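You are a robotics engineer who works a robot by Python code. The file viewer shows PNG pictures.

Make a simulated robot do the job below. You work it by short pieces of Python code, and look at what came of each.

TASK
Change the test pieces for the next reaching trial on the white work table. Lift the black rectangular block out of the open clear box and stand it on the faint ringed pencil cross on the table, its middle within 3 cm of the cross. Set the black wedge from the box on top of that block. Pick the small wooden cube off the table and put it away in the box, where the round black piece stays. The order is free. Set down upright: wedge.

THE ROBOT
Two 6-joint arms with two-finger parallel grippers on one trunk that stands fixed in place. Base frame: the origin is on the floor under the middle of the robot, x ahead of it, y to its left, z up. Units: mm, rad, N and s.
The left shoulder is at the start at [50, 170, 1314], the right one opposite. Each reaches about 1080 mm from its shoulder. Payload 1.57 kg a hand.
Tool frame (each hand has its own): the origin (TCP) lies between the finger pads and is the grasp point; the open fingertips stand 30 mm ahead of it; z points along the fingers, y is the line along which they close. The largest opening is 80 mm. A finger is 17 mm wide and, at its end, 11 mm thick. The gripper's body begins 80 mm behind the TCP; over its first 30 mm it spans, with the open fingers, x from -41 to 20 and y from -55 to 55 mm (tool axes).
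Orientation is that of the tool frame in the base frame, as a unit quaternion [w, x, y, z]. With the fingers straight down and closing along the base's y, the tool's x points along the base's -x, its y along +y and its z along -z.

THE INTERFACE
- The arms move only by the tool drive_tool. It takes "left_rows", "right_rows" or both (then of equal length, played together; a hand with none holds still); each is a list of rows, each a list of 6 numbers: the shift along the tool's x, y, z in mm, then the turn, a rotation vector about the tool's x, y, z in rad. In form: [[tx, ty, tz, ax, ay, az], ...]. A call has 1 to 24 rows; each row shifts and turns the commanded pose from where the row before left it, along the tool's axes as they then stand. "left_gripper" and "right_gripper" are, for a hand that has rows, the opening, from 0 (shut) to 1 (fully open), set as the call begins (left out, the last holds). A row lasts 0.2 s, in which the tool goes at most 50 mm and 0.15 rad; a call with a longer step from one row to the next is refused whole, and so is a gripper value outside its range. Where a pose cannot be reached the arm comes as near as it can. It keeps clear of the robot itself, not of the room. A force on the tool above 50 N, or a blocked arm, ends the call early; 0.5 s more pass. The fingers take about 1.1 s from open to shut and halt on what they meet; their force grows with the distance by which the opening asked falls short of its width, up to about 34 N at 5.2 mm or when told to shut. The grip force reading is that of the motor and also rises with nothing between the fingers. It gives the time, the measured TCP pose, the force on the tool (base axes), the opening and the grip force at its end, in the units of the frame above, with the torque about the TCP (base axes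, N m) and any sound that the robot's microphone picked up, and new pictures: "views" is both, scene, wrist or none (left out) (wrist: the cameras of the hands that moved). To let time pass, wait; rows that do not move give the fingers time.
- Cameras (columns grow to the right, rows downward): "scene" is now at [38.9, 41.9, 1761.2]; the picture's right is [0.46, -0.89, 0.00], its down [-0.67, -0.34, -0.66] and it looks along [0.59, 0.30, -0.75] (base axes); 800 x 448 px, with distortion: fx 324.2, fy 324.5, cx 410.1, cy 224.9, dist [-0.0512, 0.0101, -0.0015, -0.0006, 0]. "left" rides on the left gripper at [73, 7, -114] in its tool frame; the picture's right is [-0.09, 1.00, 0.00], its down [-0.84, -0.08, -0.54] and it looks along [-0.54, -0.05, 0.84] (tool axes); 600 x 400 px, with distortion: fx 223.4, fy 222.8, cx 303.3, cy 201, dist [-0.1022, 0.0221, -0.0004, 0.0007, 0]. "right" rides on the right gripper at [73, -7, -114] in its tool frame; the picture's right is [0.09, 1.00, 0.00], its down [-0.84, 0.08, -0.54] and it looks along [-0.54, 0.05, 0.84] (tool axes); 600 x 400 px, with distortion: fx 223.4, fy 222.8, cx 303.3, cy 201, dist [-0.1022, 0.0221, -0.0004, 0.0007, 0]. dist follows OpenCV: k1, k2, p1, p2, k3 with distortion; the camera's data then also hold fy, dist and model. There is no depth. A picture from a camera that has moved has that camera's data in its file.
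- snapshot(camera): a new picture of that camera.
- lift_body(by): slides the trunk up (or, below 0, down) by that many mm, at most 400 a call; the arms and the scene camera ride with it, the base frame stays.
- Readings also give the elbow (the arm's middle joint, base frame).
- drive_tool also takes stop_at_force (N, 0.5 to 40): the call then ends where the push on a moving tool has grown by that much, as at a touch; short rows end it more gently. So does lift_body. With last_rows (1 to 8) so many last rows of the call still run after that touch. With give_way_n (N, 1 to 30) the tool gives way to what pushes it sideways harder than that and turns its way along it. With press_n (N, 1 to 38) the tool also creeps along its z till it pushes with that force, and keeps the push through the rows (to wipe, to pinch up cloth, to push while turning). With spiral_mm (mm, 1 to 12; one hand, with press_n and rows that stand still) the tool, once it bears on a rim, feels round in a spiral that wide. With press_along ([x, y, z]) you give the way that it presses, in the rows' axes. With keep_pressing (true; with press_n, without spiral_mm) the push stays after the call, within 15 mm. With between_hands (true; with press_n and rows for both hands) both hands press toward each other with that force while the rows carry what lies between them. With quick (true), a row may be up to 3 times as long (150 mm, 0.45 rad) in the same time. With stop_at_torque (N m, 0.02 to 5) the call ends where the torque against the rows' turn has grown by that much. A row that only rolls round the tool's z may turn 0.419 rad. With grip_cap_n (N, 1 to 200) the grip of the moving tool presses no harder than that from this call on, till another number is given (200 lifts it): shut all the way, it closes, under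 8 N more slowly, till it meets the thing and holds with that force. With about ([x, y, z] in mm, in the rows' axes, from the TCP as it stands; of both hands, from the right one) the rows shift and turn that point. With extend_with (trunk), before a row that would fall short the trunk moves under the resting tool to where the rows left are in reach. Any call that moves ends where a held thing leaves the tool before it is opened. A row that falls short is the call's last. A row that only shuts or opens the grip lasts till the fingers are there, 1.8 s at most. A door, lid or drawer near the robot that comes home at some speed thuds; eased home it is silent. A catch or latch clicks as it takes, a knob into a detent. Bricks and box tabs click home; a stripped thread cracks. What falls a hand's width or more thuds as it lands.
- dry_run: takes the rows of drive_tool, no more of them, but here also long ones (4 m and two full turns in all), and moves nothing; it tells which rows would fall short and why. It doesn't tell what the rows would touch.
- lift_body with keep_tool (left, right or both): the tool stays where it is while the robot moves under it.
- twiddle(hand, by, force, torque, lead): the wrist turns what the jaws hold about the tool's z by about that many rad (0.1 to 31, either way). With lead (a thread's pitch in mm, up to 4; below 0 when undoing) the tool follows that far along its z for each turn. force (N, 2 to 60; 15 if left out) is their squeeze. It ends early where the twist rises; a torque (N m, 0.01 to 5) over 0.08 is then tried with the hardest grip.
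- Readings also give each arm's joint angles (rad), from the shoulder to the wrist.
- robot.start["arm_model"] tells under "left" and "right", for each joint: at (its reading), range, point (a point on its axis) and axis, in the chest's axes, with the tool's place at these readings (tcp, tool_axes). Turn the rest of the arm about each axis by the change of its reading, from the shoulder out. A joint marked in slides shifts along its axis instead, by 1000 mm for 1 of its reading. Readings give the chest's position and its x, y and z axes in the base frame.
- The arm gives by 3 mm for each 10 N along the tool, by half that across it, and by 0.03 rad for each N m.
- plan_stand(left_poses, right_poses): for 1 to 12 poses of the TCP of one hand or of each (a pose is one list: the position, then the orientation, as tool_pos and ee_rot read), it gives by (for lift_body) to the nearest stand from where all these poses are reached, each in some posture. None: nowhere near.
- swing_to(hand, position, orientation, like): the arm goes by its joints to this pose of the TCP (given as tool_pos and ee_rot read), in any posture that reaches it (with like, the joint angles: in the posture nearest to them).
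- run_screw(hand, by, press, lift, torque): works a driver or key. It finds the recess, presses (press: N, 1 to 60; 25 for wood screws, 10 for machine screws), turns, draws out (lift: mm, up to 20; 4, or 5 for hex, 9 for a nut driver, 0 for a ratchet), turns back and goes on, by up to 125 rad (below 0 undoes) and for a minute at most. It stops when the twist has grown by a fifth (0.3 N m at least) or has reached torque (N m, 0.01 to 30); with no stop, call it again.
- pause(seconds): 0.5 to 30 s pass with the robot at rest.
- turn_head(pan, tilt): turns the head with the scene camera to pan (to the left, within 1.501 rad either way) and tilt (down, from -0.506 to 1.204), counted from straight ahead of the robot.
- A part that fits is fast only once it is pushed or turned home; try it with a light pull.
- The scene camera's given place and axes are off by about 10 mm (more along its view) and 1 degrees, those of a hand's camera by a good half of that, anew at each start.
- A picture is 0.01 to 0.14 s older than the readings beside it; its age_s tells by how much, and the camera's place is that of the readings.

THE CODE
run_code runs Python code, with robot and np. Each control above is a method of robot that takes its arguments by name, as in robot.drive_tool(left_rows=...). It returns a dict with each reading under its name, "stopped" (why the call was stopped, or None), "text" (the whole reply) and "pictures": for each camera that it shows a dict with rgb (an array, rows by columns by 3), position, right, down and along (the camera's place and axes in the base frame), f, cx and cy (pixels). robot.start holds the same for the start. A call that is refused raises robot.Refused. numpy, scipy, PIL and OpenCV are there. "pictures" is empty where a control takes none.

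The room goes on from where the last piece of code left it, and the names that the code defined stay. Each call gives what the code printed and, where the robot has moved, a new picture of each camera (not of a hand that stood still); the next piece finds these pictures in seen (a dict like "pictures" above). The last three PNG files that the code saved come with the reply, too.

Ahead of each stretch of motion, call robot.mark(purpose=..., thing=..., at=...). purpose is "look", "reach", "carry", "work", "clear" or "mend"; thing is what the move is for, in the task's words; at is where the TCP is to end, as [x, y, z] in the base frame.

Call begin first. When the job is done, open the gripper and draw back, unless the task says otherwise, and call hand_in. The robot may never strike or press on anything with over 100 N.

Request:
begin()

```text
The code runs in /workdir/runs/start0.
clock: 0.0
left_tool_pos: [205.3, 637.8, 1092.9]
left_ee_rot: [0.001, 0.0, 1.0, -0.001]
left_ft_force: [-0.8, -0.3, 0.1]
left_ft_torque: [0.02, 0.0, 0.01]
left_grip_width: 79.9
left_grip_force: 0.1
left_joint angles: [1.25, 0.0, 0.054, 0.037, 0.0, -1.571, -1.25]
left_elbow: [173.7, 539.2, 1314.4]
right_tool_pos: [638.9, 25.2, 1093.4]
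right_ee_rot: [0.0, -0.001, 1.0, 0.0]
right_ft_force: [0.5, 0.1, -0.2]
right_ft_torque: [-0.06, -0.01, 0.01]
right_grip_width: 80.1
right_grip_force: 0.1
right_joint angles: [-0.318, 0.0, 0.11, 0.11, 0.0, -1.571, 0.319]
right_elbow: [545.0, -7.7, 1312.7]
trunk travel left (down, up): [-819.0, 151.0]
chest position: [0.4, 1.5, 1311.5]
chest axes: [[1.0, -0.0002, 0.0], [0.0002, 1.0, -0.0009], [0.0, 0.0009, 1.0]]
head pan, tilt: [0.473, 0.843]
at 0 s; pictures: scene, right, left
```

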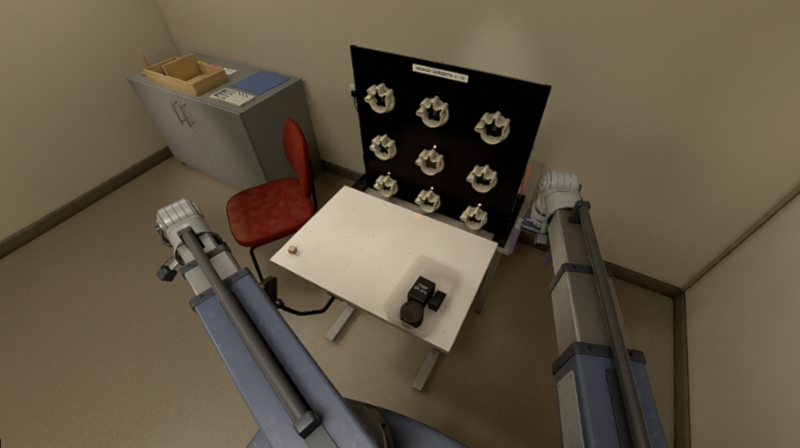

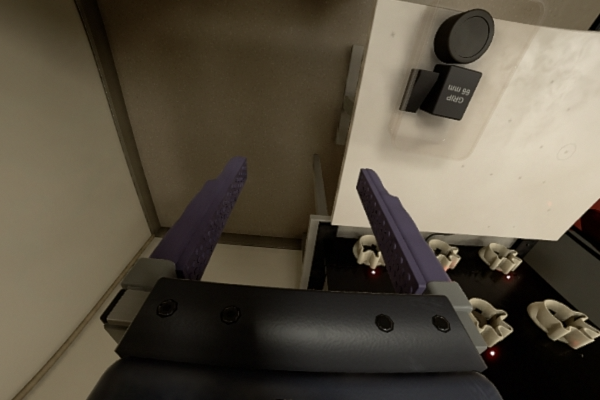

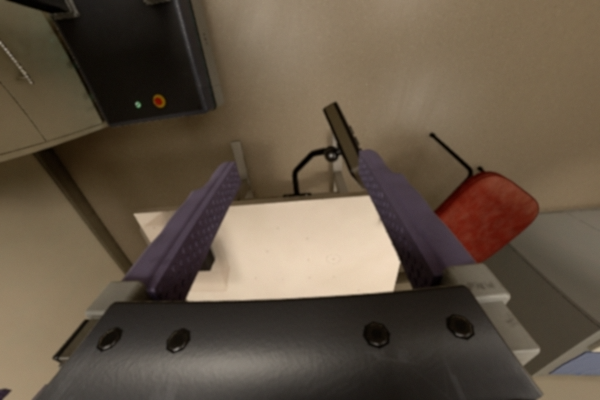

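```python
import cv2, json
from PIL import Image
print(robot.start.keys())
P=robot.start['pictures']
for k,v in P.items():
    print(k,{a:(b if a!='rgb' else b.shape) for a,b in v.items()})
print(robot.start['arm_model'])
def crop(p,box,s,name,gain=None):
    im=p['rgb'][box[1]:box[3],box[0]:box[2]]
    if gain: im=(255*(im/255.)**gain).astype(np.uint8)
    im=cv2.resize(im,None,fx=s,fy=s,interpolation=cv2.INTER_CUBIC)
    Image.fromarray(im).save(name)
crop(P['scene'],(260,170,520,370),4,'a.png')
crop(P['right'],(320,0,600,260),4,'b.png')
crop(P['left'],(120,90,440,320),3,'c.png')
```

```text
dict_keys(['stopped', 'text', 'clock', 'left_tool_pos', 'left_ee_rot', 'left_ft_force', 'left_ft_torque', 'left_grip_width', 'left_grip_force', 'left_joint angles', 'left_elbow', 'right_tool_pos', 'right_ee_rot', 'right_ft_force', 'right_ft_torque', 'right_grip_width', 'right_grip_force', 'right_joint angles', 'right_elbow', 'trunk travel left (down, up)', 'chest position', 'chest axes', 'head pan, tilt', 'pictures', 'arm_model'])
scene {'position': array([  38.9,   41.9, 1761.2]), 'right': array([ 4.550e-01, -8.905e-01,  8.000e-04]), 'down': array([-0.665 , -0.3403, -0.6648]), 'along': array([ 0.5923,  0.3019, -0.747 ]), 'f': 324.2, 'cx': 410.1, 'cy': 224.9, 'fy': 324.5, 'dist': array([-0.0512,  0.0101, -0.0015, -0.0006,  0.    ]), 'model': 'radial', 'age_s': 0.034, 'rgb': (448, 800, 3)}
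right {'position': array([ 567.1,   19.1, 1207.9]), 'right': array([-0.0924,  0.9957, -0.0012]), 'down': array([0.8359, 0.0781, 0.5433]), 'along': array([ 0.5411,  0.0492, -0.8395]), 'f': 223.4, 'cx': 303.3, 'cy': 201.0, 'fy': 222.8, 'dist': array([-0.1022,  0.0221, -0.0004,  0.0007,  0.    ]), 'model': 'radial', 'age_s': 0.02, 'rgb': (400, 600, 3)}
left {'position': array([ 132.4,  644.5, 1207.5]), 'right': array([ 0.092 ,  0.9957, -0.0017]), 'down': array([ 0.8361, -0.0763,  0.5431]), 'along': array([ 0.5407, -0.0514, -0.8397]), 'f': 223.4, 'cx': 303.3, 'cy': 201.0, 'fy': 222.8, 'dist': array([-0.1022,  0.0221, -0.0004,  0.0007,  0.    ]), 'model': 'radial', 'age_s': 0.028, 'rgb': (400, 600, 3)}
{'left': {'at': [1.25, 0.0, 0.0548, 0.03648, 0.0, -1.57097, -1.25], 'range': [[-1.8675, 1.8675], [0.0, 0.0], [0.0, 0.24435], [0.0, 0.24435], [-2.86234, 2.86234], [-2.00713, 2.00713], [-3.00197, 3.00197]], 'point': [[50.0, 168.9, -109.2], [50.0, 168.8, 0.8], [155.6, 486.6, 1.1], [173.4, 540.2, 1.2], [173.4, 540.2, 1.2], [205.0, 635.1, 1.3], [205.0, 635.2, -63.7]], 'axis': [[0.0, -0.0009, 1.0], [0.0, 0.0, 0.0], [0.3154, 0.949, 0.0009], [0.3154, 0.949, 0.0009], [-0.3154, -0.949, -0.0009], [0.949, -0.3154, -0.0003], [0.0001, -0.0008, 1.0]], 'slides': [False, False, True, True, False, False, False], 'tcp': [205.0, 635.3, -218.7], 'tool_axes': [[-1.0, 0.0, 0.0001], [0.0, 1.0, 0.0008], [-0.0001, 0.0008, -1.0]]}, 'right': {'at': [-0.31835, 0.0, 0.11013, 0.11013, 0.0, -1.56992, 0.3187], 'range': [[-1.8675, 1.8675], [0.0, 0.0], [0.0, 0.24435], [0.0, 0.24435], [-2.86234, 2.86234], [-2.00713, 2.00713], [-3.00197, 3.00197]], 'point': [[50.0, -171.1, -109.5], [50.0, -171.2, 0.5], [420.6, -49.1, 0.6], [544.2, -8.3, 0.7], [544.2, -8.3, 0.7], [639.1, 23.0, 0.7], [639.2, 23.1, -64.3]], 'axis': [[0.0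, 0.0009, -1.0], [0.0, 0.0, 0.0], [0.9497, 0.3131, 0.0003], [0.9497, 0.3131, 0.0003], [0.9497, 0.3131, 0.0003], [0.313, -0.9497, -0.0008], [0.0008, 0.0011, -1.0]], 'slides': [False, False, True, True, False, False, False], 'tcp': [639.3, 23.2, -219.3], 'tool_axes': [[-1.0, 0.0002, -0.0008], [0.0002, 1.0, 0.0011], [0.0008, 0.0011, -1.0]]}}
at 0 s; pictures: a.png, b.png, c.png
```

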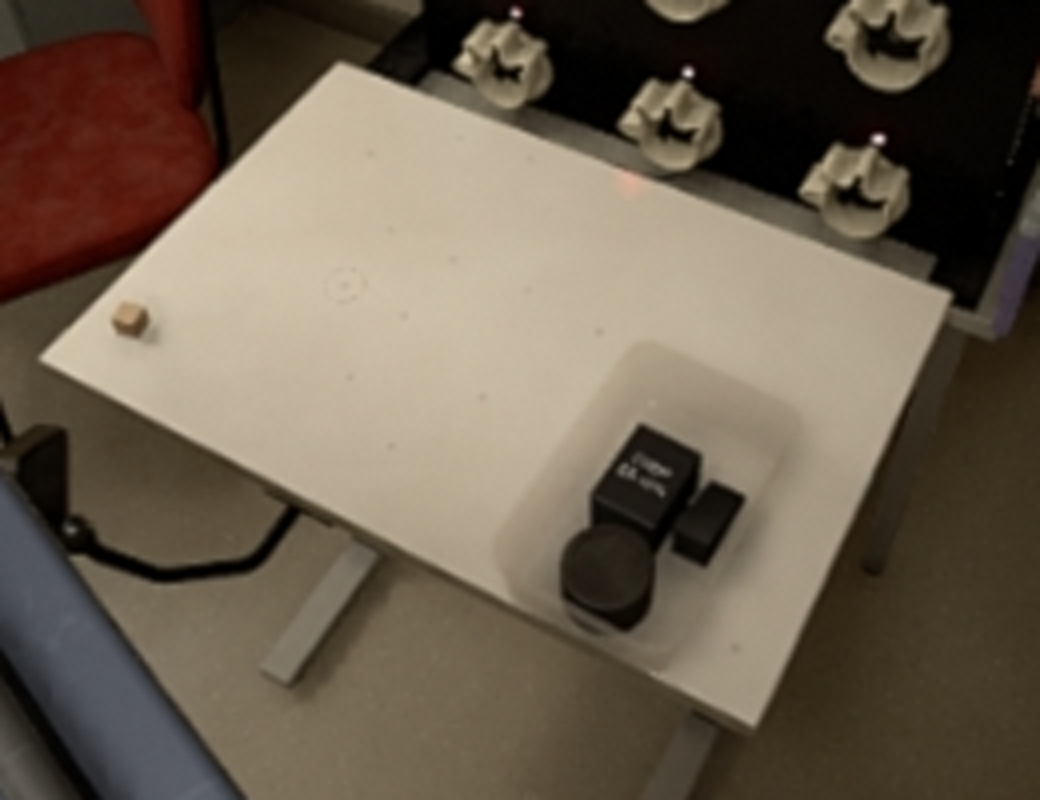

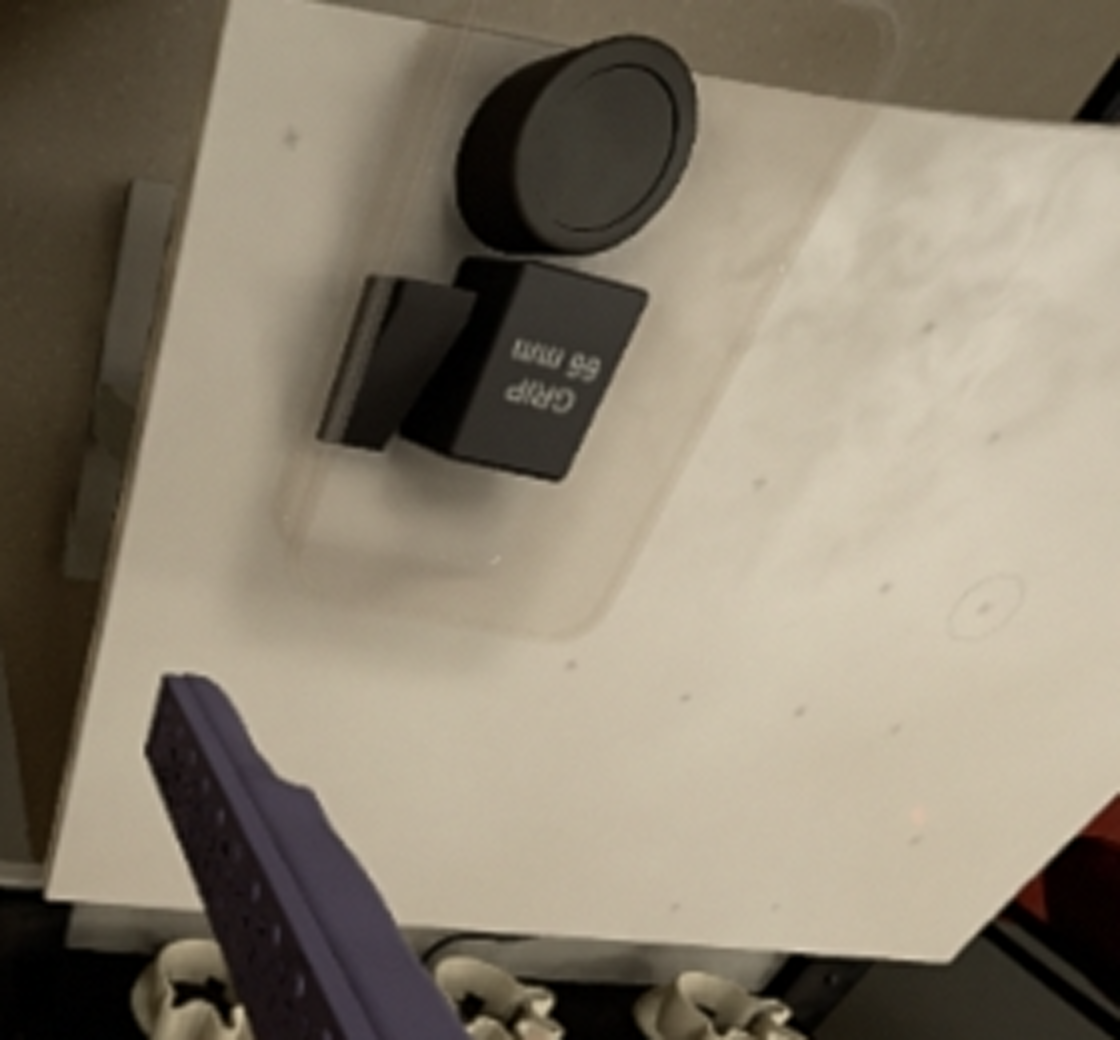

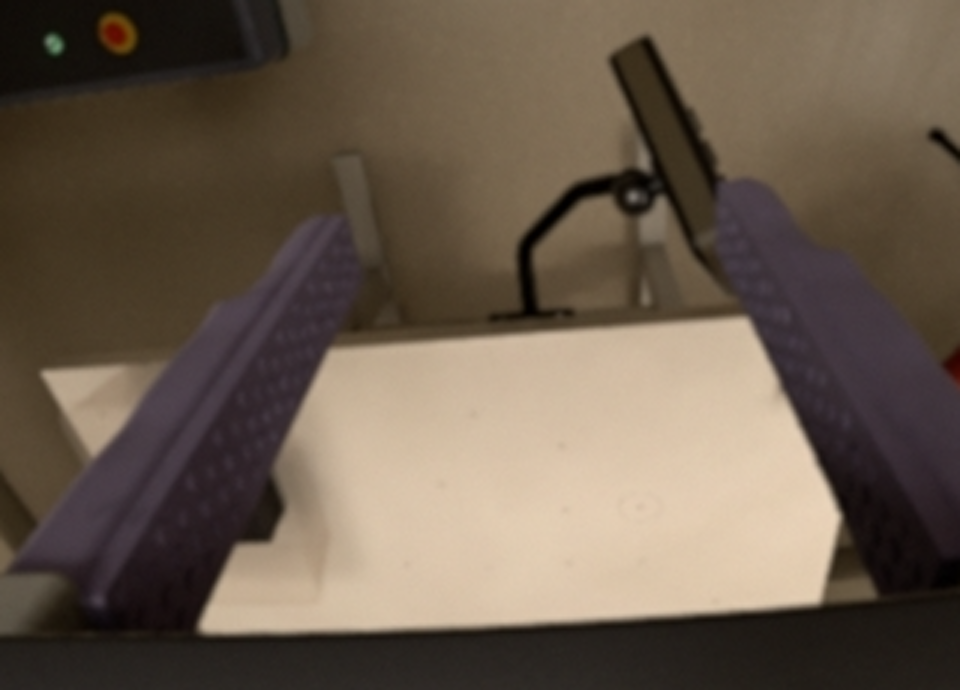

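```python
def snap(cam,n=8):
    acc=None
    for i in range(n):
        r=robot.snapshot(camera=cam)
        p=r['pictures'][cam]
        acc=p['rgb'].astype(float) if acc is None else acc+p['rgb']
    p=dict(p); p['rgbf']=acc/n; p['rgb']=(acc/n+0.5).astype(np.uint8)
    return p,r
S0,r=snap('scene');R0,_=snap('right');L0,r=snap('left')
print(r['text'])
def K(p): return np.array([[p['f'],0,p['cx']],[0,p['fy'],p['cy']],[0,0,1.]])
def Rm(p): return np.array([p['right'],p['down'],p['along']]).T
def ray(p,uv):
    n=cv2.undistortPointsIter(np.array([[uv]],float),K(p),np.array(p['dist'],float),None,None,(3,100,1e-9))[0,0]
    d=Rm(p)@np.array([n[0],n[1],1.]); return np.array(p['position'],float),d/np.linalg.norm(d)
def proj(p,X):
    X=np.atleast_2d(np.array(X,float))
    c=(X-p['position'])@Rm(p)
    uv,_=cv2.projectPoints(c,np.zeros(3),np.zeros(3),K(p),np.array(p['dist'],float))
    return uv[:,0]
def onz(p,uv,z):
    o,d=ray(p,uv); return o+d*(z-o[2])/d[2]
def tri(*obs):
    A=np.zeros((3,3));b=np.zeros(3);rs=[]
    for p,uv in obs:
        o,d=ray(p,uv);M=np.eye(3)-np.outer(d,d);A+=M;b+=M@o;rs.append((o,M))
    X=np.linalg.solve(A,b)
    return X.round(1),[round(float(np.linalg.norm(M@(X-o))),1) for o,M in rs]
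def crop(p,box,s,name,gain=None,pts=None,lo=0,hi=255,lines=None):
    im=p.get('rgbf',p['rgb']).astype(float)[box[1]:box[3],box[0]:box[2]]
    im=cv2.resize(im,None,fx=s,fy=s,interpolation=cv2.INTER_CUBIC)
    im=np.clip((im-lo)/(hi-lo),0,1)
    if gain: im=im**gain
    im=np.ascontiguousarray((255*im).astype(np.uint8))
    f=lambda u:(int(round((u[0]-box[0]+.5)*s-.5)),int(round((u[1]-box[1]+.5)*s-.5)))
    if pts is not None:
        for u in pts: cv2.circle(im,f(u),3,(255,0,0),-1)
    if lines is not None:
        for a,b in lines:
            us=proj(p,np.linspace(a,b,10))
            for i in range(9): cv2.line(im,f(us[i]),f(us[i+1]),(0,255,0),1)
    Image.fromarray(im).save(name)
def un(box,s): return lambda x,y:((x+.5)/s-.5+box[0],(y+.5)/s-.5+box[1])
a=un((260,170),4);b=un((320,0),4);c=un((120,90),3)
print('cross',tri((S0,a(345,286)),(R0,b(985,608)),(L0,c(640,507))))
print('cross',tri((S0,a(345,286)),(R0,b(985,608))))
print('far right corner',tri((S0,a(951,293)),(R0,b(48,898))))
print('far left corner',tri((S0,a(340,62)),(R0,b(948,962))))
print('near right corner',tri((S0,a(755,727)),(L0,c(41,371))))
print('dot',tri((S0,a(736,648)),(R0,b(291,137))))
print('dot',tri((S0,a(599,331)),(R0,b(571,664))))
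print('dot',tri((S0,a(482,397)),(R0,b(759,483)),(L0,c(441,485))))
print('dot',tri((S0,a(392,445)),(R0,b(929,327)),(L0,c(473,413))))
print('dot',tri((S0,a(351,377)),(R0,b(994,437)),(L0,c(561,445))))
crop(S0,(380,250,470,345),11,'a.png',gain=.55)
crop(R0,(380,0,520,140),7,'b.png',gain=.55)
crop(S0,(275,232,310,267),24,'c.png')
```

```text
taken
cross (array([671.8, 679. , 717.3]), [17.0, 9.2, 9.2])
cross (array([661. , 651.5, 740.9]), [8.8, 8.8])
far right corner (array([816.9,  92.7, 876. ]), [9.5, 9.5])
far left corner (array([927.9, 839.7, 751.1]), [4.5, 4.5])
near right corner (array([447.9, 107.8, 704.2]), [5.6, 5.6])
dot (array([496.8, 160.2, 721.8]), [16.0, 16.0])
dot (array([720.9, 393.3, 752.5]), [9.6, 9.6])
dot (array([618.8, 479.1, 719.1]), [15.6, 10.3, 6.5])
dot (array([532.1, 527.2, 717. ]), [14.6, 11.4, 5.5])
dot (array([578.6, 605.8, 717.2]), [14.8, 10.0, 6.6])
at 0 s; pictures: a.png, b.png, c.png
```

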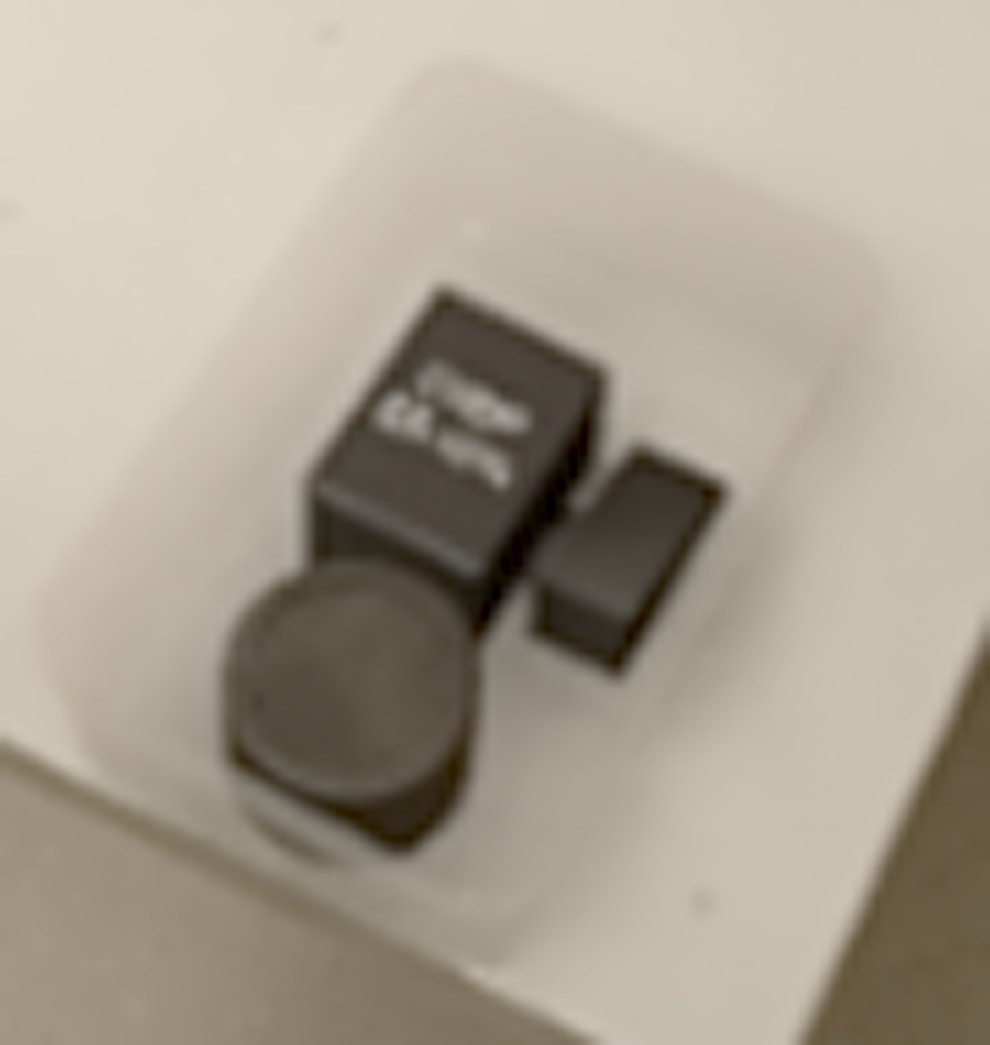

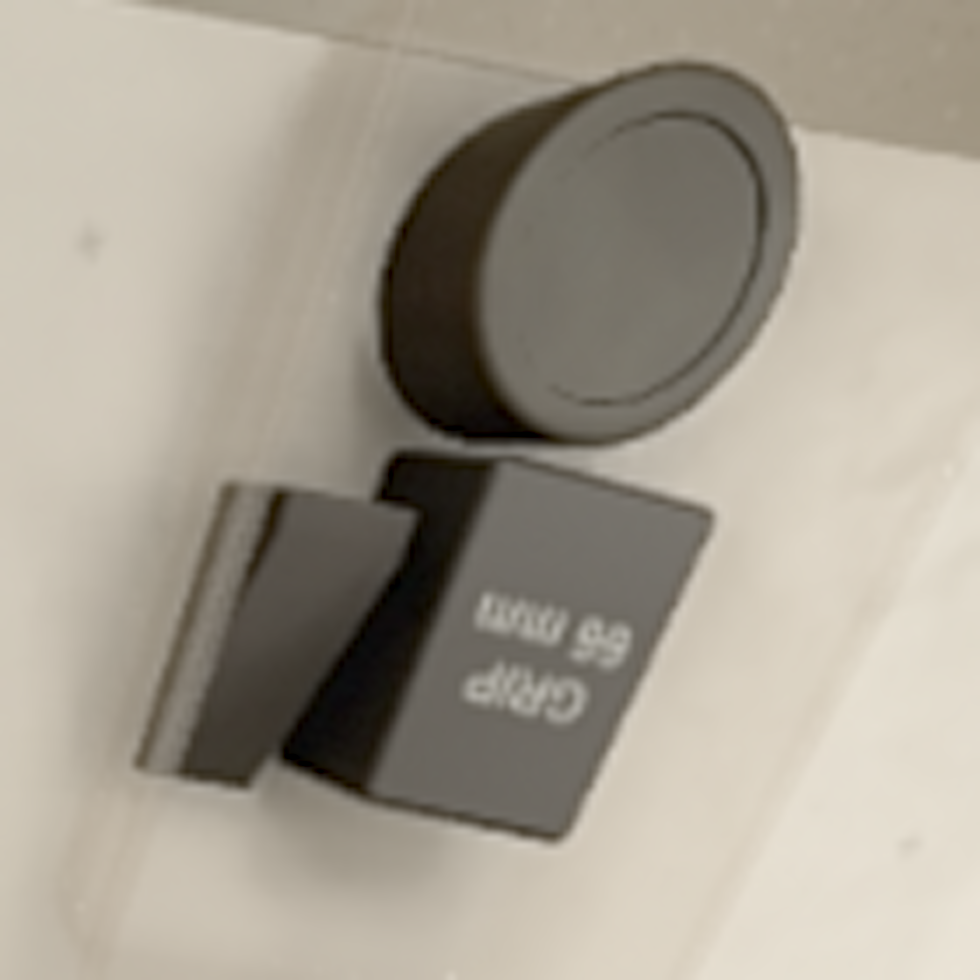

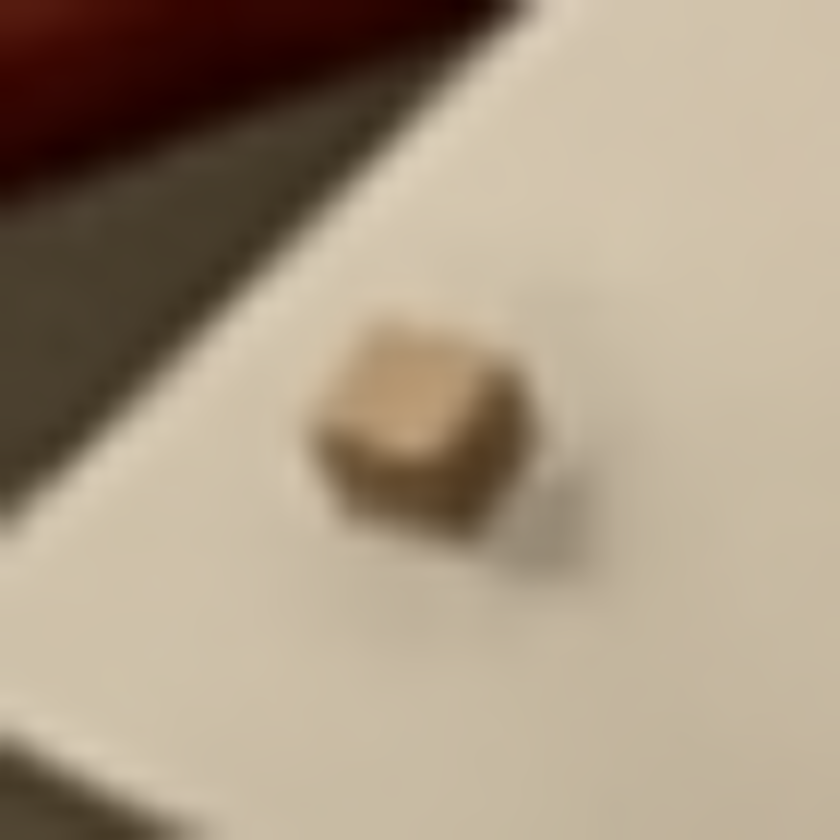

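```python
from scipy.ndimage import gaussian_filter, median_filter, maximum_filter
from scipy.optimize import least_squares
from scipy.spatial.transform import Rotation as Rot
def dog(p):
    g=p.get('rgbf',p['rgb']).astype(float).mean(2)
    return gaussian_filter(median_filter(g,9)-g,0.8),g
def refine(p,uv,w=2):
    if 'dog' not in p: p['dog']=dog(p)[0]
    D=p['dog'];x,y=int(round(uv[0])),int(round(uv[1]))
    s=D[y-w:y+w+1,x-w:x+w+1];j,i=np.unravel_index(s.argmax(),s.shape);x+=i-w;y+=j-w
    fx=.5*(D[y,x-1]-D[y,x+1])/(D[y,x-1]-2*D[y,x]+D[y,x+1]);fy=.5*(D[y-1,x]-D[y+1,x])/(D[y-1,x]-2*D[y,x]+D[y+1,x])
    return (round(x+fx,2),round(y+fy,2))
def showdog(p,box,s,name):
    D,g=dog(p); q=dict(p); q['rgbf']=np.repeat(np.clip(220-D*18,0,255)[...,None],3,2); crop(q,box,s,name)
showdog(S0,(260,170,520,370),4,'a.png')
showdog(R0,(320,0,600,260),4,'b.png')
showdog(L0,(120,180,420,320),4,'c.png')
```

```text
at 0 s; pictures: a.png, b.png, c.png
```

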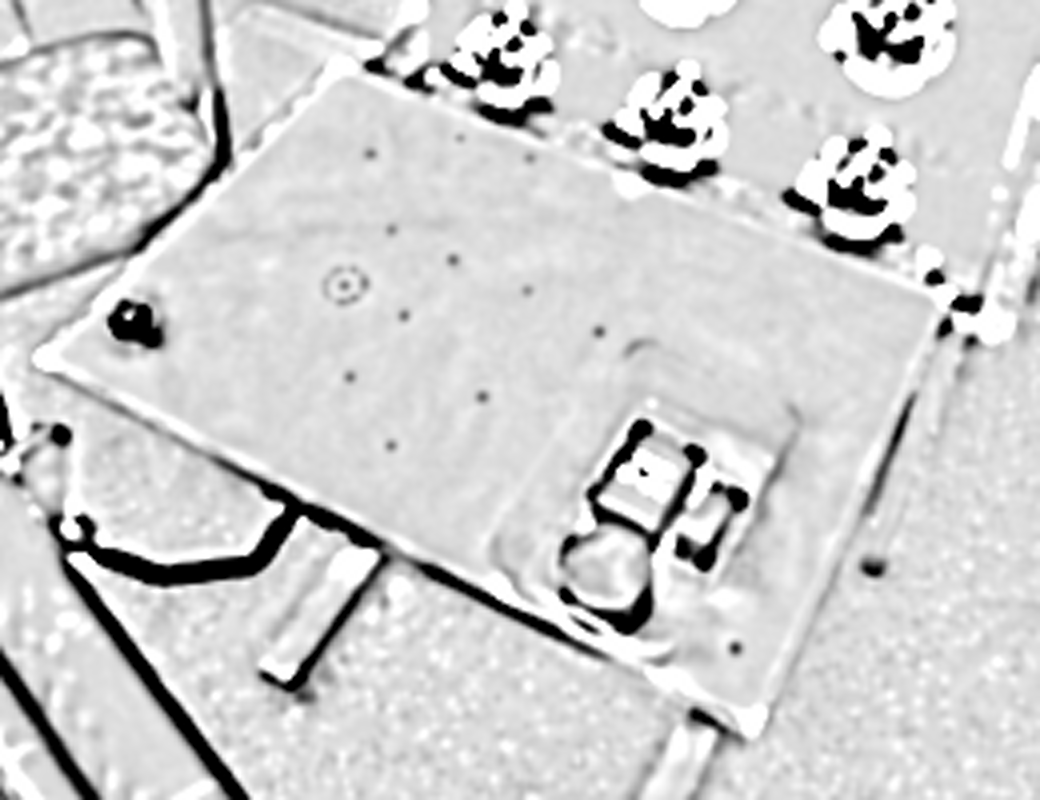

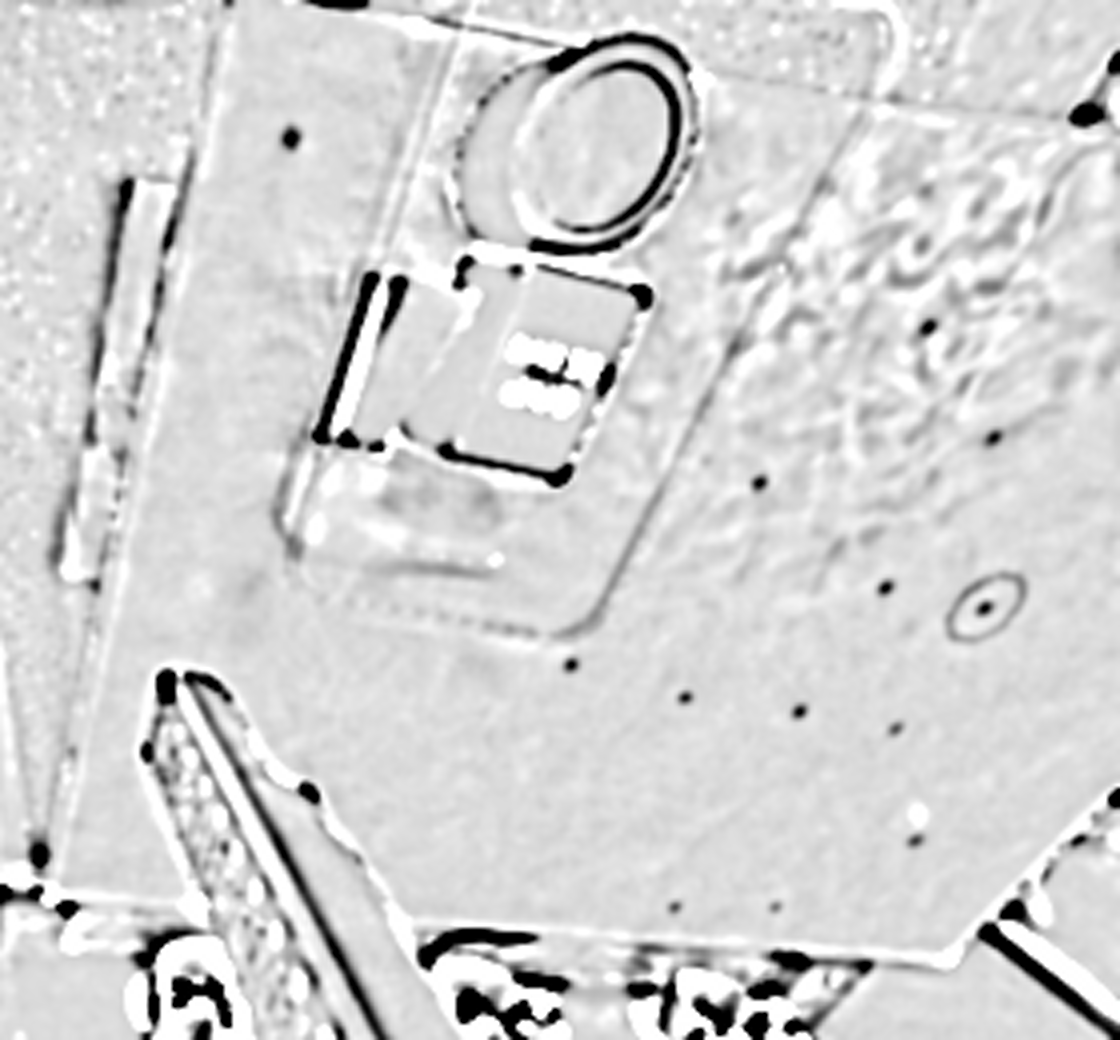

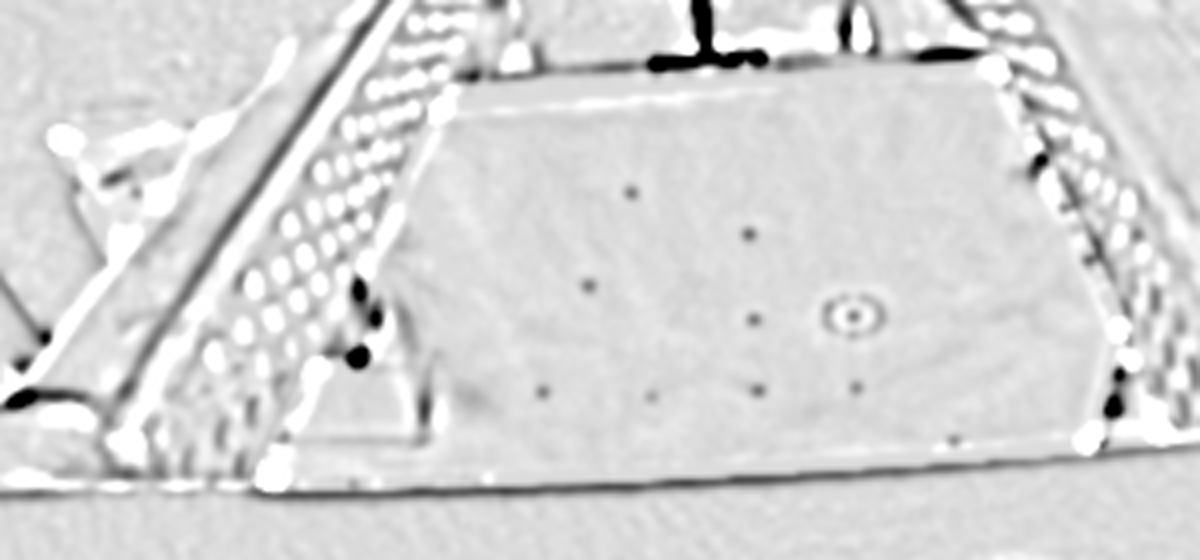

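```python
c=un((120,180),4)
S0['cam']='scene';R0['cam']='right';L0['cam']='left'
dots={'cross':[(345,286),(985,608),(853,316)],'d1':[(736,648),(291,137),None],'d2':[(599,331),(571,664),(543,392)],
'd3':[(482,397),(759,483),(588,286)],'d4':[(392,445),(929,327),(631,192)],'d5':[(351,377),(994,437),(749,234)],
'd6':[(404,315),(885,588),(754,320)],'d7':[(453,260),(799,711),(758,390)],'d8':[(528,290),(685,697),(652,397)],
'd9':[(391,230),(896,728),(856,388)],'d10':[(370,153),(915,840),(954,440)],'d11':[(530,158),(675,907),None],'d12':[(460,137),(776,907),None]}
OBS=[] # (name,pic,uv,sigma)
for n,l in dots.items():
    for p,f,u in zip((S0,R0,L0),(a,b,c),l):
        if u: OBS.append((n,p,refine(p,f(*u)),.3))
OBS+=[('cFR',S0,a(951,293),.7),('cFR',R0,b(48,898),.7),('cFL',S0,a(340,61),.7),('cFL',R0,b(949,963),.7),('cNR',S0,a(755,727),.7),('cNR',L0,un((120,90),3)(41,371),1)]
FREE=set()
def corr(p,c=None):
    c=CAL[p['cam']] if c is None else c
    R=Rm(p);u,_,vt=np.linalg.svd(R);R=u@vt
    R2=R@Rot.from_rotvec(c[:3]).as_matrix()
    q=dict(p);q['position']=np.array(p['position'])+R@c[3:];q['right'],q['down'],q['along']=R2.T
    return q
cams=['scene','right','left']
CAL={k:np.zeros(6) for k in cams}
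EXTRA=[]
def bundle(z0=720,zsig=None):
    global CAL,PT,ZT
    names=sorted({o[0] for o in OBS})
    pics=[]
    for o in OBS:
        if not any(o[1] is q for q in pics): pics.append(o[1])
    x0=[np.concatenate([CAL[k] for k in cams]),[z0]]
    for n in names:
        oo=[(corr(o[1]),o[2]) for o in OBS if o[0]==n]
        x0.append(tri(*oo)[0] if n in FREE else onz(*oo[0],z0))
    x0.append(np.zeros(6*len(pics)))
    x0=np.concatenate(x0);N=len(names)
    def res(x,show=False):
        C={k:x[6*i:6*i+6] for i,k in enumerate(cams)};z=x[18];X=dict(zip(names,x[19:19+3*N].reshape(-1,3)));E=x[19+3*N:].reshape(-1,6);r=[]
        for p,e in zip(pics,E):
            oo=[o for o in OBS if o[1] is p]
            q=corr(p,C[p['cam']]+e)
            d=(proj(q,[X[o[0]] for o in oo])-[o[2] for o in oo])
            if show:
                p['e']=e.copy(); print(p['cam'],'rms',np.sqrt((d**2).mean()).round(2),'max',oo[np.abs(d).max(1).argmax()][0],np.abs(d).max().round(2))
            r+=list((d/np.array([o[3] for o in oo])[:,None]).ravel())
            r+=list(e[:3]/.0015)+list(e[3:]/.4)
        for k in cams:
            s=1 if k=='scene' else .55
            r+=list(C[k][:3]/(.012*s))+list(C[k][3:]/(np.array([6,6,10])*s))
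        for n in names:
            if n not in FREE: r.append((X[n][2]-z)/.2)
        if zsig: r.append((z-z0)/zsig)
        for f in EXTRA: r+=list(f(C,X,z))
        return np.array(r)
    s=least_squares(res,x0,loss='soft_l1',f_scale=2,x_scale='jac');x=s.x;res(x,True)
    cov=np.linalg.pinv(s.jac.T@s.jac);sd=np.sqrt(np.diag(cov))
    CAL={k:x[6*i:6*i+6] for i,k in enumerate(cams)};ZT=x[18];PT=dict(zip(names,x[19:19+3*N].reshape(-1,3)))
    for i,k in enumerate(cams): print(k,np.degrees(CAL[k][:3]).round(2),CAL[k][3:].round(1),'sd',np.degrees(sd[6*i:6*i+3]).round(2),sd[6*i+3:6*i+6].round(1))
    print('ZT',ZT,sd[18])
    for i,n in enumerate(names): print(n,PT[n].round(1),sd[19+3*i:22+3*i].round(1))
a2=un((380,250),11);b2=un((380,0),7)
for n,u,v in [('bFL',(441,283),(561,843)),('bFR',(608,372),(369,795)),('bNL',(308,480),(717,514)),('bNR',(476,574),(500,455))]:
    OBS+=[(n,S0,a2(*u),.6),(n,R0,b2(*v),.6)];FREE.add(n)
bundle()
def C_(p): return corr(p,CAL[p['cam']]+p.get('e',0))
s0,r0,l0=C_(S0),C_(R0),C_(L0)
```

```text
scene rms 0.12 max cFL 0.42
right rms 0.08 max cFL 0.29
left rms 0.18 max cNR 0.53
scene [ 0.63 -0.93 -0.48] [-4.6 -1.2  9.3] sd [0.27 0.28 0.27] [5.3 4.8 6.3]
right [-0.05  0.17 -0.25] [-3.2 -1.2 -6.2] sd [0.23 0.22 0.25] [3.5 2.9 4.8]
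left [0.09 0.11 0.05] [1.7 0.9 3.6] sd [0.24 0.28 0.23] [3.3 3.  4.7]
ZT 723.137090124476 6.155114155010249
bFL [622.7 326.1 783.8] [4.6 4.2 6.9]
bFR [617.8 264.7 784.7] [4.5 3.9 7.1]
bNL [538.  329.4 786.5] [4.1 3.8 6.5]
bNR [534.1 268.9 783.5] [4.  3.6 6.7]
cFL [952.3 904.2 723.1] [8.4 8.  6.2]
cFR [948.1 132.5 723.1] [7.4 4.3 6.2]
cNR [443.5 131.6 723.1] [4.3 3.9 6.2]
cross [666.  689.7 723.1] [5.4 5.1 6.2]
d1 [497.4 172.8 723.1] [3.9 3.2 6.2]
d10 [838.4 777.  723.1] [6.9 6.2 6.2]
d11 [915.7 613.4 723.1] [7.2 5.3 6.2]
d12 [908.1 700.8 723.1] [7.3 5.8 6.2]
d2 [736.3 428.4 723.1] [5.4 3.8 6.2]
d3 [614.6 490.9 723.1] [4.7 3.8 6.2]
d4 [526.9 537.7 723.2] [4.4 3.9 6.2]
d5 [573.1 616.4 723.1] [4.7 4.4 6.2]
d6 [661.9 612.9 723.2] [5.2 4.6 6.2]
d7 [748.6 608.9 723.1] [5.8 4.7 6.2]
d8 [748.6 519.3 723.2] [5.6 4.2 6.2]
d9 [753.1 690.9 723.1] [6.  5.3 6.2]
at 0 s; pictures: none, as the robot has not moved
```

```python
crop(S0,(420,282,452,316),30,'a.png',gain=.5,hi=160)
crop(R0,(392,58,452,122),16,'b.png',gain=.5,hi=160)
crop(S0,(150,100,380,350),4,'c.png',gain=.7)
c2=un((275,232),24)
for u in [(345,520),(470,545),(535,440)]: print('cube bottom',onz(s0,c2(*u),ZT).round(1))
for u in [(305,430),(430,460),(505,355),(385,320)]: print('cube top',onz(s0,c2(*u),ZT+25).round(1))
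print('near-left corner',onz(s0,a(41,358),ZT))
print('cyl top',tri((s0,a2(350,680)),(r0,b2(640,258))))
for z in (800,820,840,860):
    print(z,'S',[onz(s0,a2(*u),z)[:2].round() for u in [(445,35),(905,250),(15,650),(520,930)]])
    print(z,'R',[onz(r0,b(*u),z)[:2].round() for u in [(585,645),(275,585),(915,10),(470,10)]])
    print(z,'L',[onz(l0,c(*u),z)[:2].round() for u in [(428,440)]])
```

```text
cube bottom [505.9 855.3 723.1]
cube bottom [511.9 833.  723.1]
cube bottom [534.2 838.3 723.1]
cube top [505.8 854.6 748.1]
cube top [510.8 831.9 748.1]
cube top [533.7 835.8 748.1]
cube top [529.9 858.8 748.1]
near-left corner [447.07817005 902.57253041 723.13709012]
cyl top (array([487.9, 288.4, 778.7]), [0.7, 0.7])
800 S [array([702., 365.]), array([693., 196.]), array([440., 374.]), array([432., 205.])]
800 R [array([697., 366.]), array([687., 192.]), array([438., 372.]), array([458., 204.])]
800 L [array([692., 363.])]
820 S [array([688., 359.]), array([680., 193.]), array([432., 367.]), array([424., 202.])]
820 R [array([691., 349.]), array([681., 183.]), array([444., 355.]), array([463., 195.])]
820 L [array([664., 377.])]
840 S [array([674., 352.]), array([666., 190.]), array([423., 361.]), array([416., 198.])]
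840 R [array([684., 332.]), array([675., 175.]), array([450., 337.]), array([468., 186.])]
840 L [array([637., 391.])]
860 S [array([661., 345.]), array([653., 187.]), array([415., 354.]), array([408., 195.])]
860 R [array([678., 315.]), array([669., 166.]), array([456., 320.]), array([474., 177.])]
860 L [array([609., 405.])]
at 0 s; pictures: a.png, b.png, c.png
```

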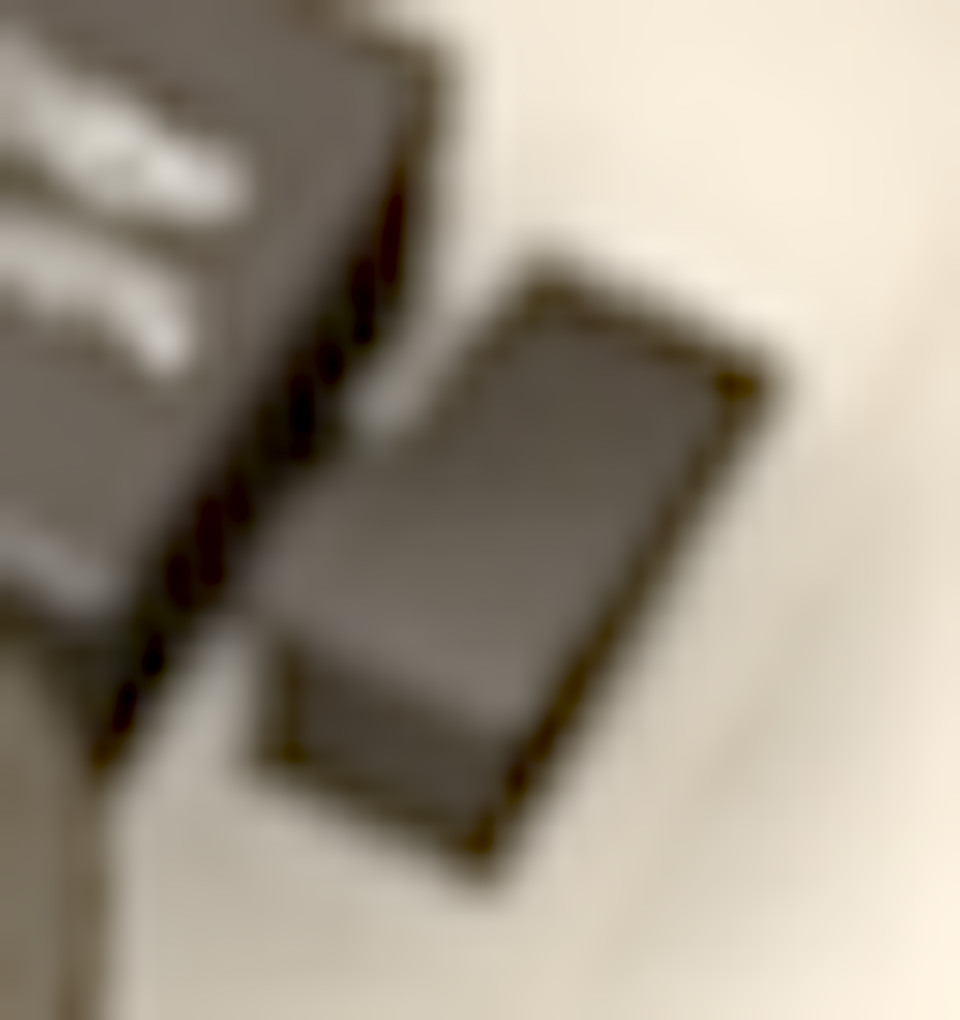

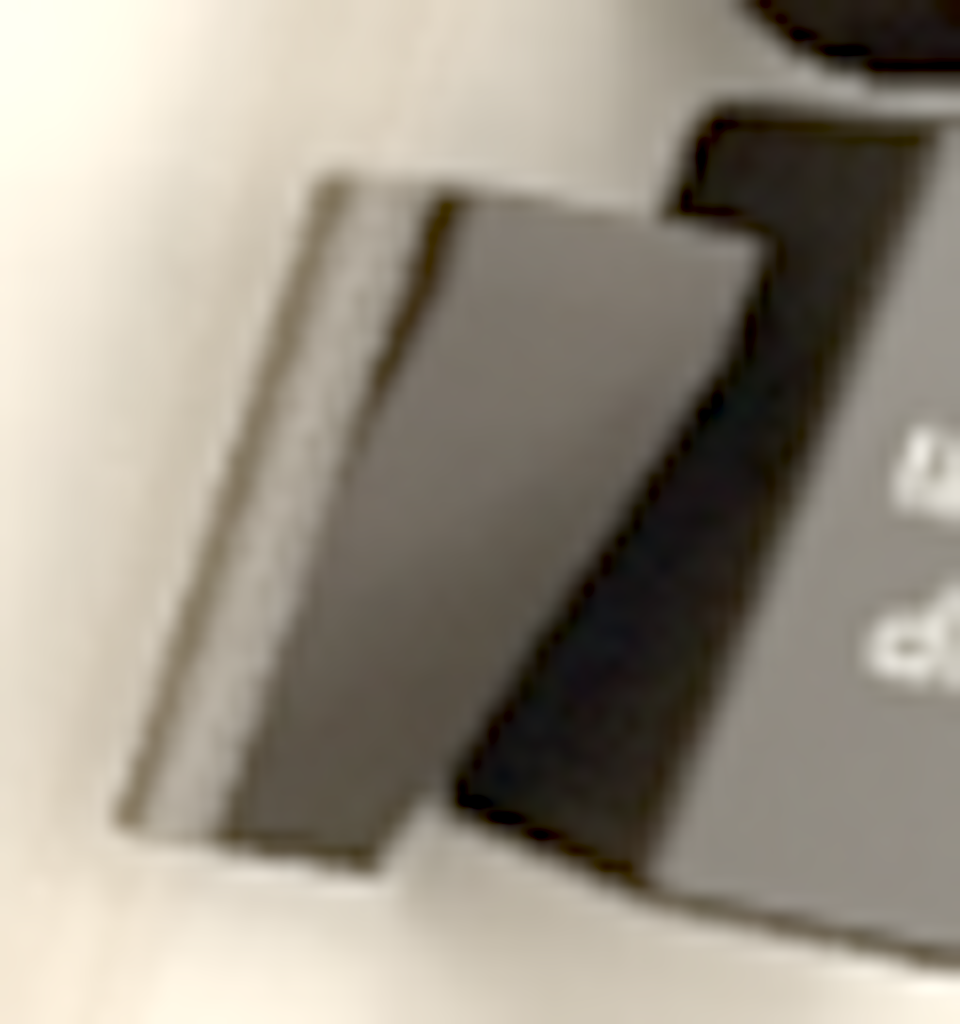

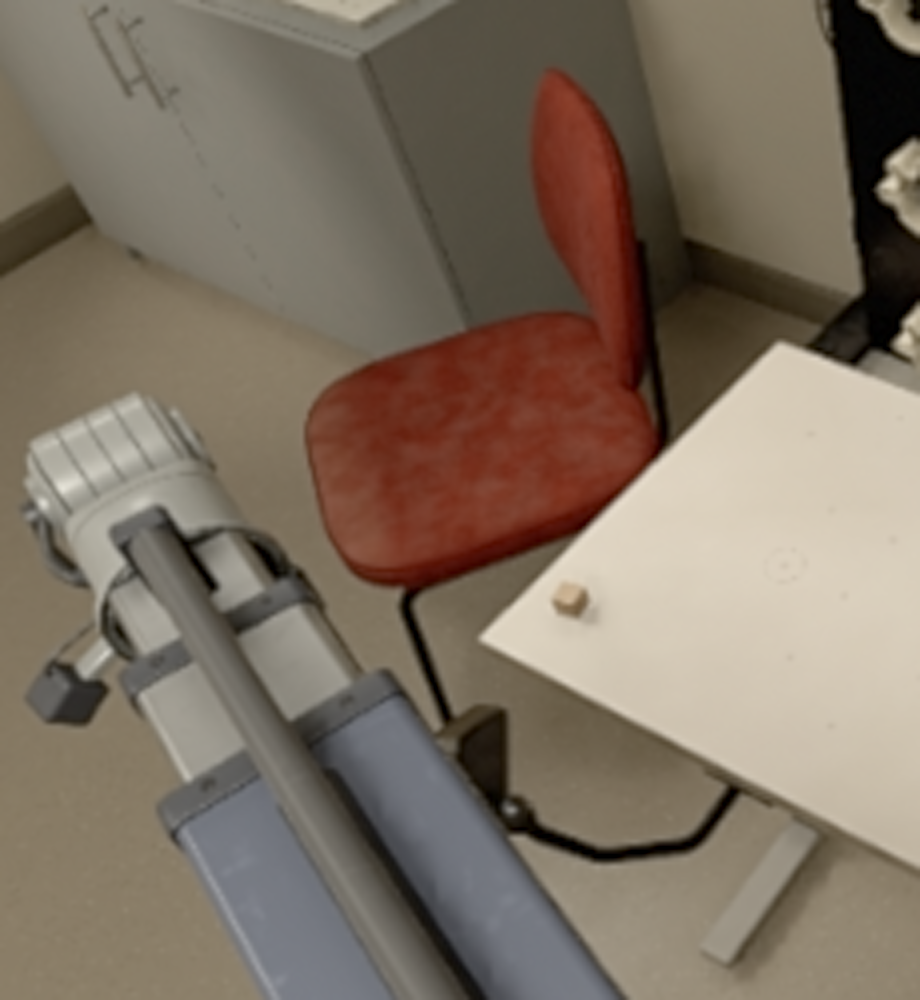

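```python
a3=un((420,282),30);b3=un((392,58),16)
print('w far left',tri((s0,a3(540,245)),(r0,b3(378,878))))
print('w far right',tri((s0,a3(795,365)),(r0,b3(112,828))))
print('w near top left',tri((s0,a3(235,600)),(r0,b3(772,235))))
print('w near top right',tri((s0,a3(510,745)),(r0,b3(468,190))))
print('w near bot right',tri((s0,a3(490,895)),(r0,b3(318,172))))
for u in [(240,765),(490,895),(795,365),(540,245)]: print(onz(s0,a3(*u),ZT+3).round(1))
for u in [(318,172),(112,828),(378,878),(705,100),(445,805)]: print(onz(r0,b3(*u),ZT+3).round(1))
c3=un((150,100),4);l3=un((120,90),3)
print('ball',tri((s0,c3(512,815)),(l0,l3(634,192))))
print('screen far top',tri((s0,c3(490,708)),(l0,l3(712,240))))
crop(L0,(290,90,390,200),9,'a.png',gain=.6)
crop(S0,(245,260,345,330),10,'b.png',gain=.6)
crop(R0,(360,0,560,180),5,'c.png',lo=60,hi=215)
print(robot.plan_stand(right_poses=[[578,297,770,0,0,1,0],[666,690,770,0,0,1,0]]))
print(robot.plan_stand(left_poses=[[578,297,770,0,0,1,0],[666,690,770,0,0,1,0],[520,845,770,0,0,1,0]]))
```

```text
w far left (array([627.6, 255.6, 734.7]), [0.7, 0.7])
w far right (array([627.4, 221. , 731.8]), [0.9, 0.9])
w near top left (array([548.1, 258.9, 772.5]), [0.4, 0.4])
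w near top right (array([548.7, 224.7, 767.3]), [0.5, 0.5])
w near bot right (array([548.8, 224.3, 729.8]), [0.7, 0.7])
[552.5 258.4 726.1]
[551.  225.5 726.1]
[631.3 222.7 726.1]
[632.1 256.8 726.1]
[548.4 225.2 726.1]
[627.7 222.5 726.1]
[629.2 260.6 726.1]
[533.6 270.9 726.1]
[618.9 266.5 726.1]
ball (array([293.6, 684.9, 800. ]), [0.7, 0.7])
screen far top (array([330.1, 732.2, 843.9]), [18.9, 18.9])
{'stopped': None, 'text': 'by: None', 'by': None, 'pictures': {}}
{'stopped': None, 'text': 'by: None', 'by': None, 'pictures': {}}
at 0 s; pictures: scene, a.png, b.png, c.png
```

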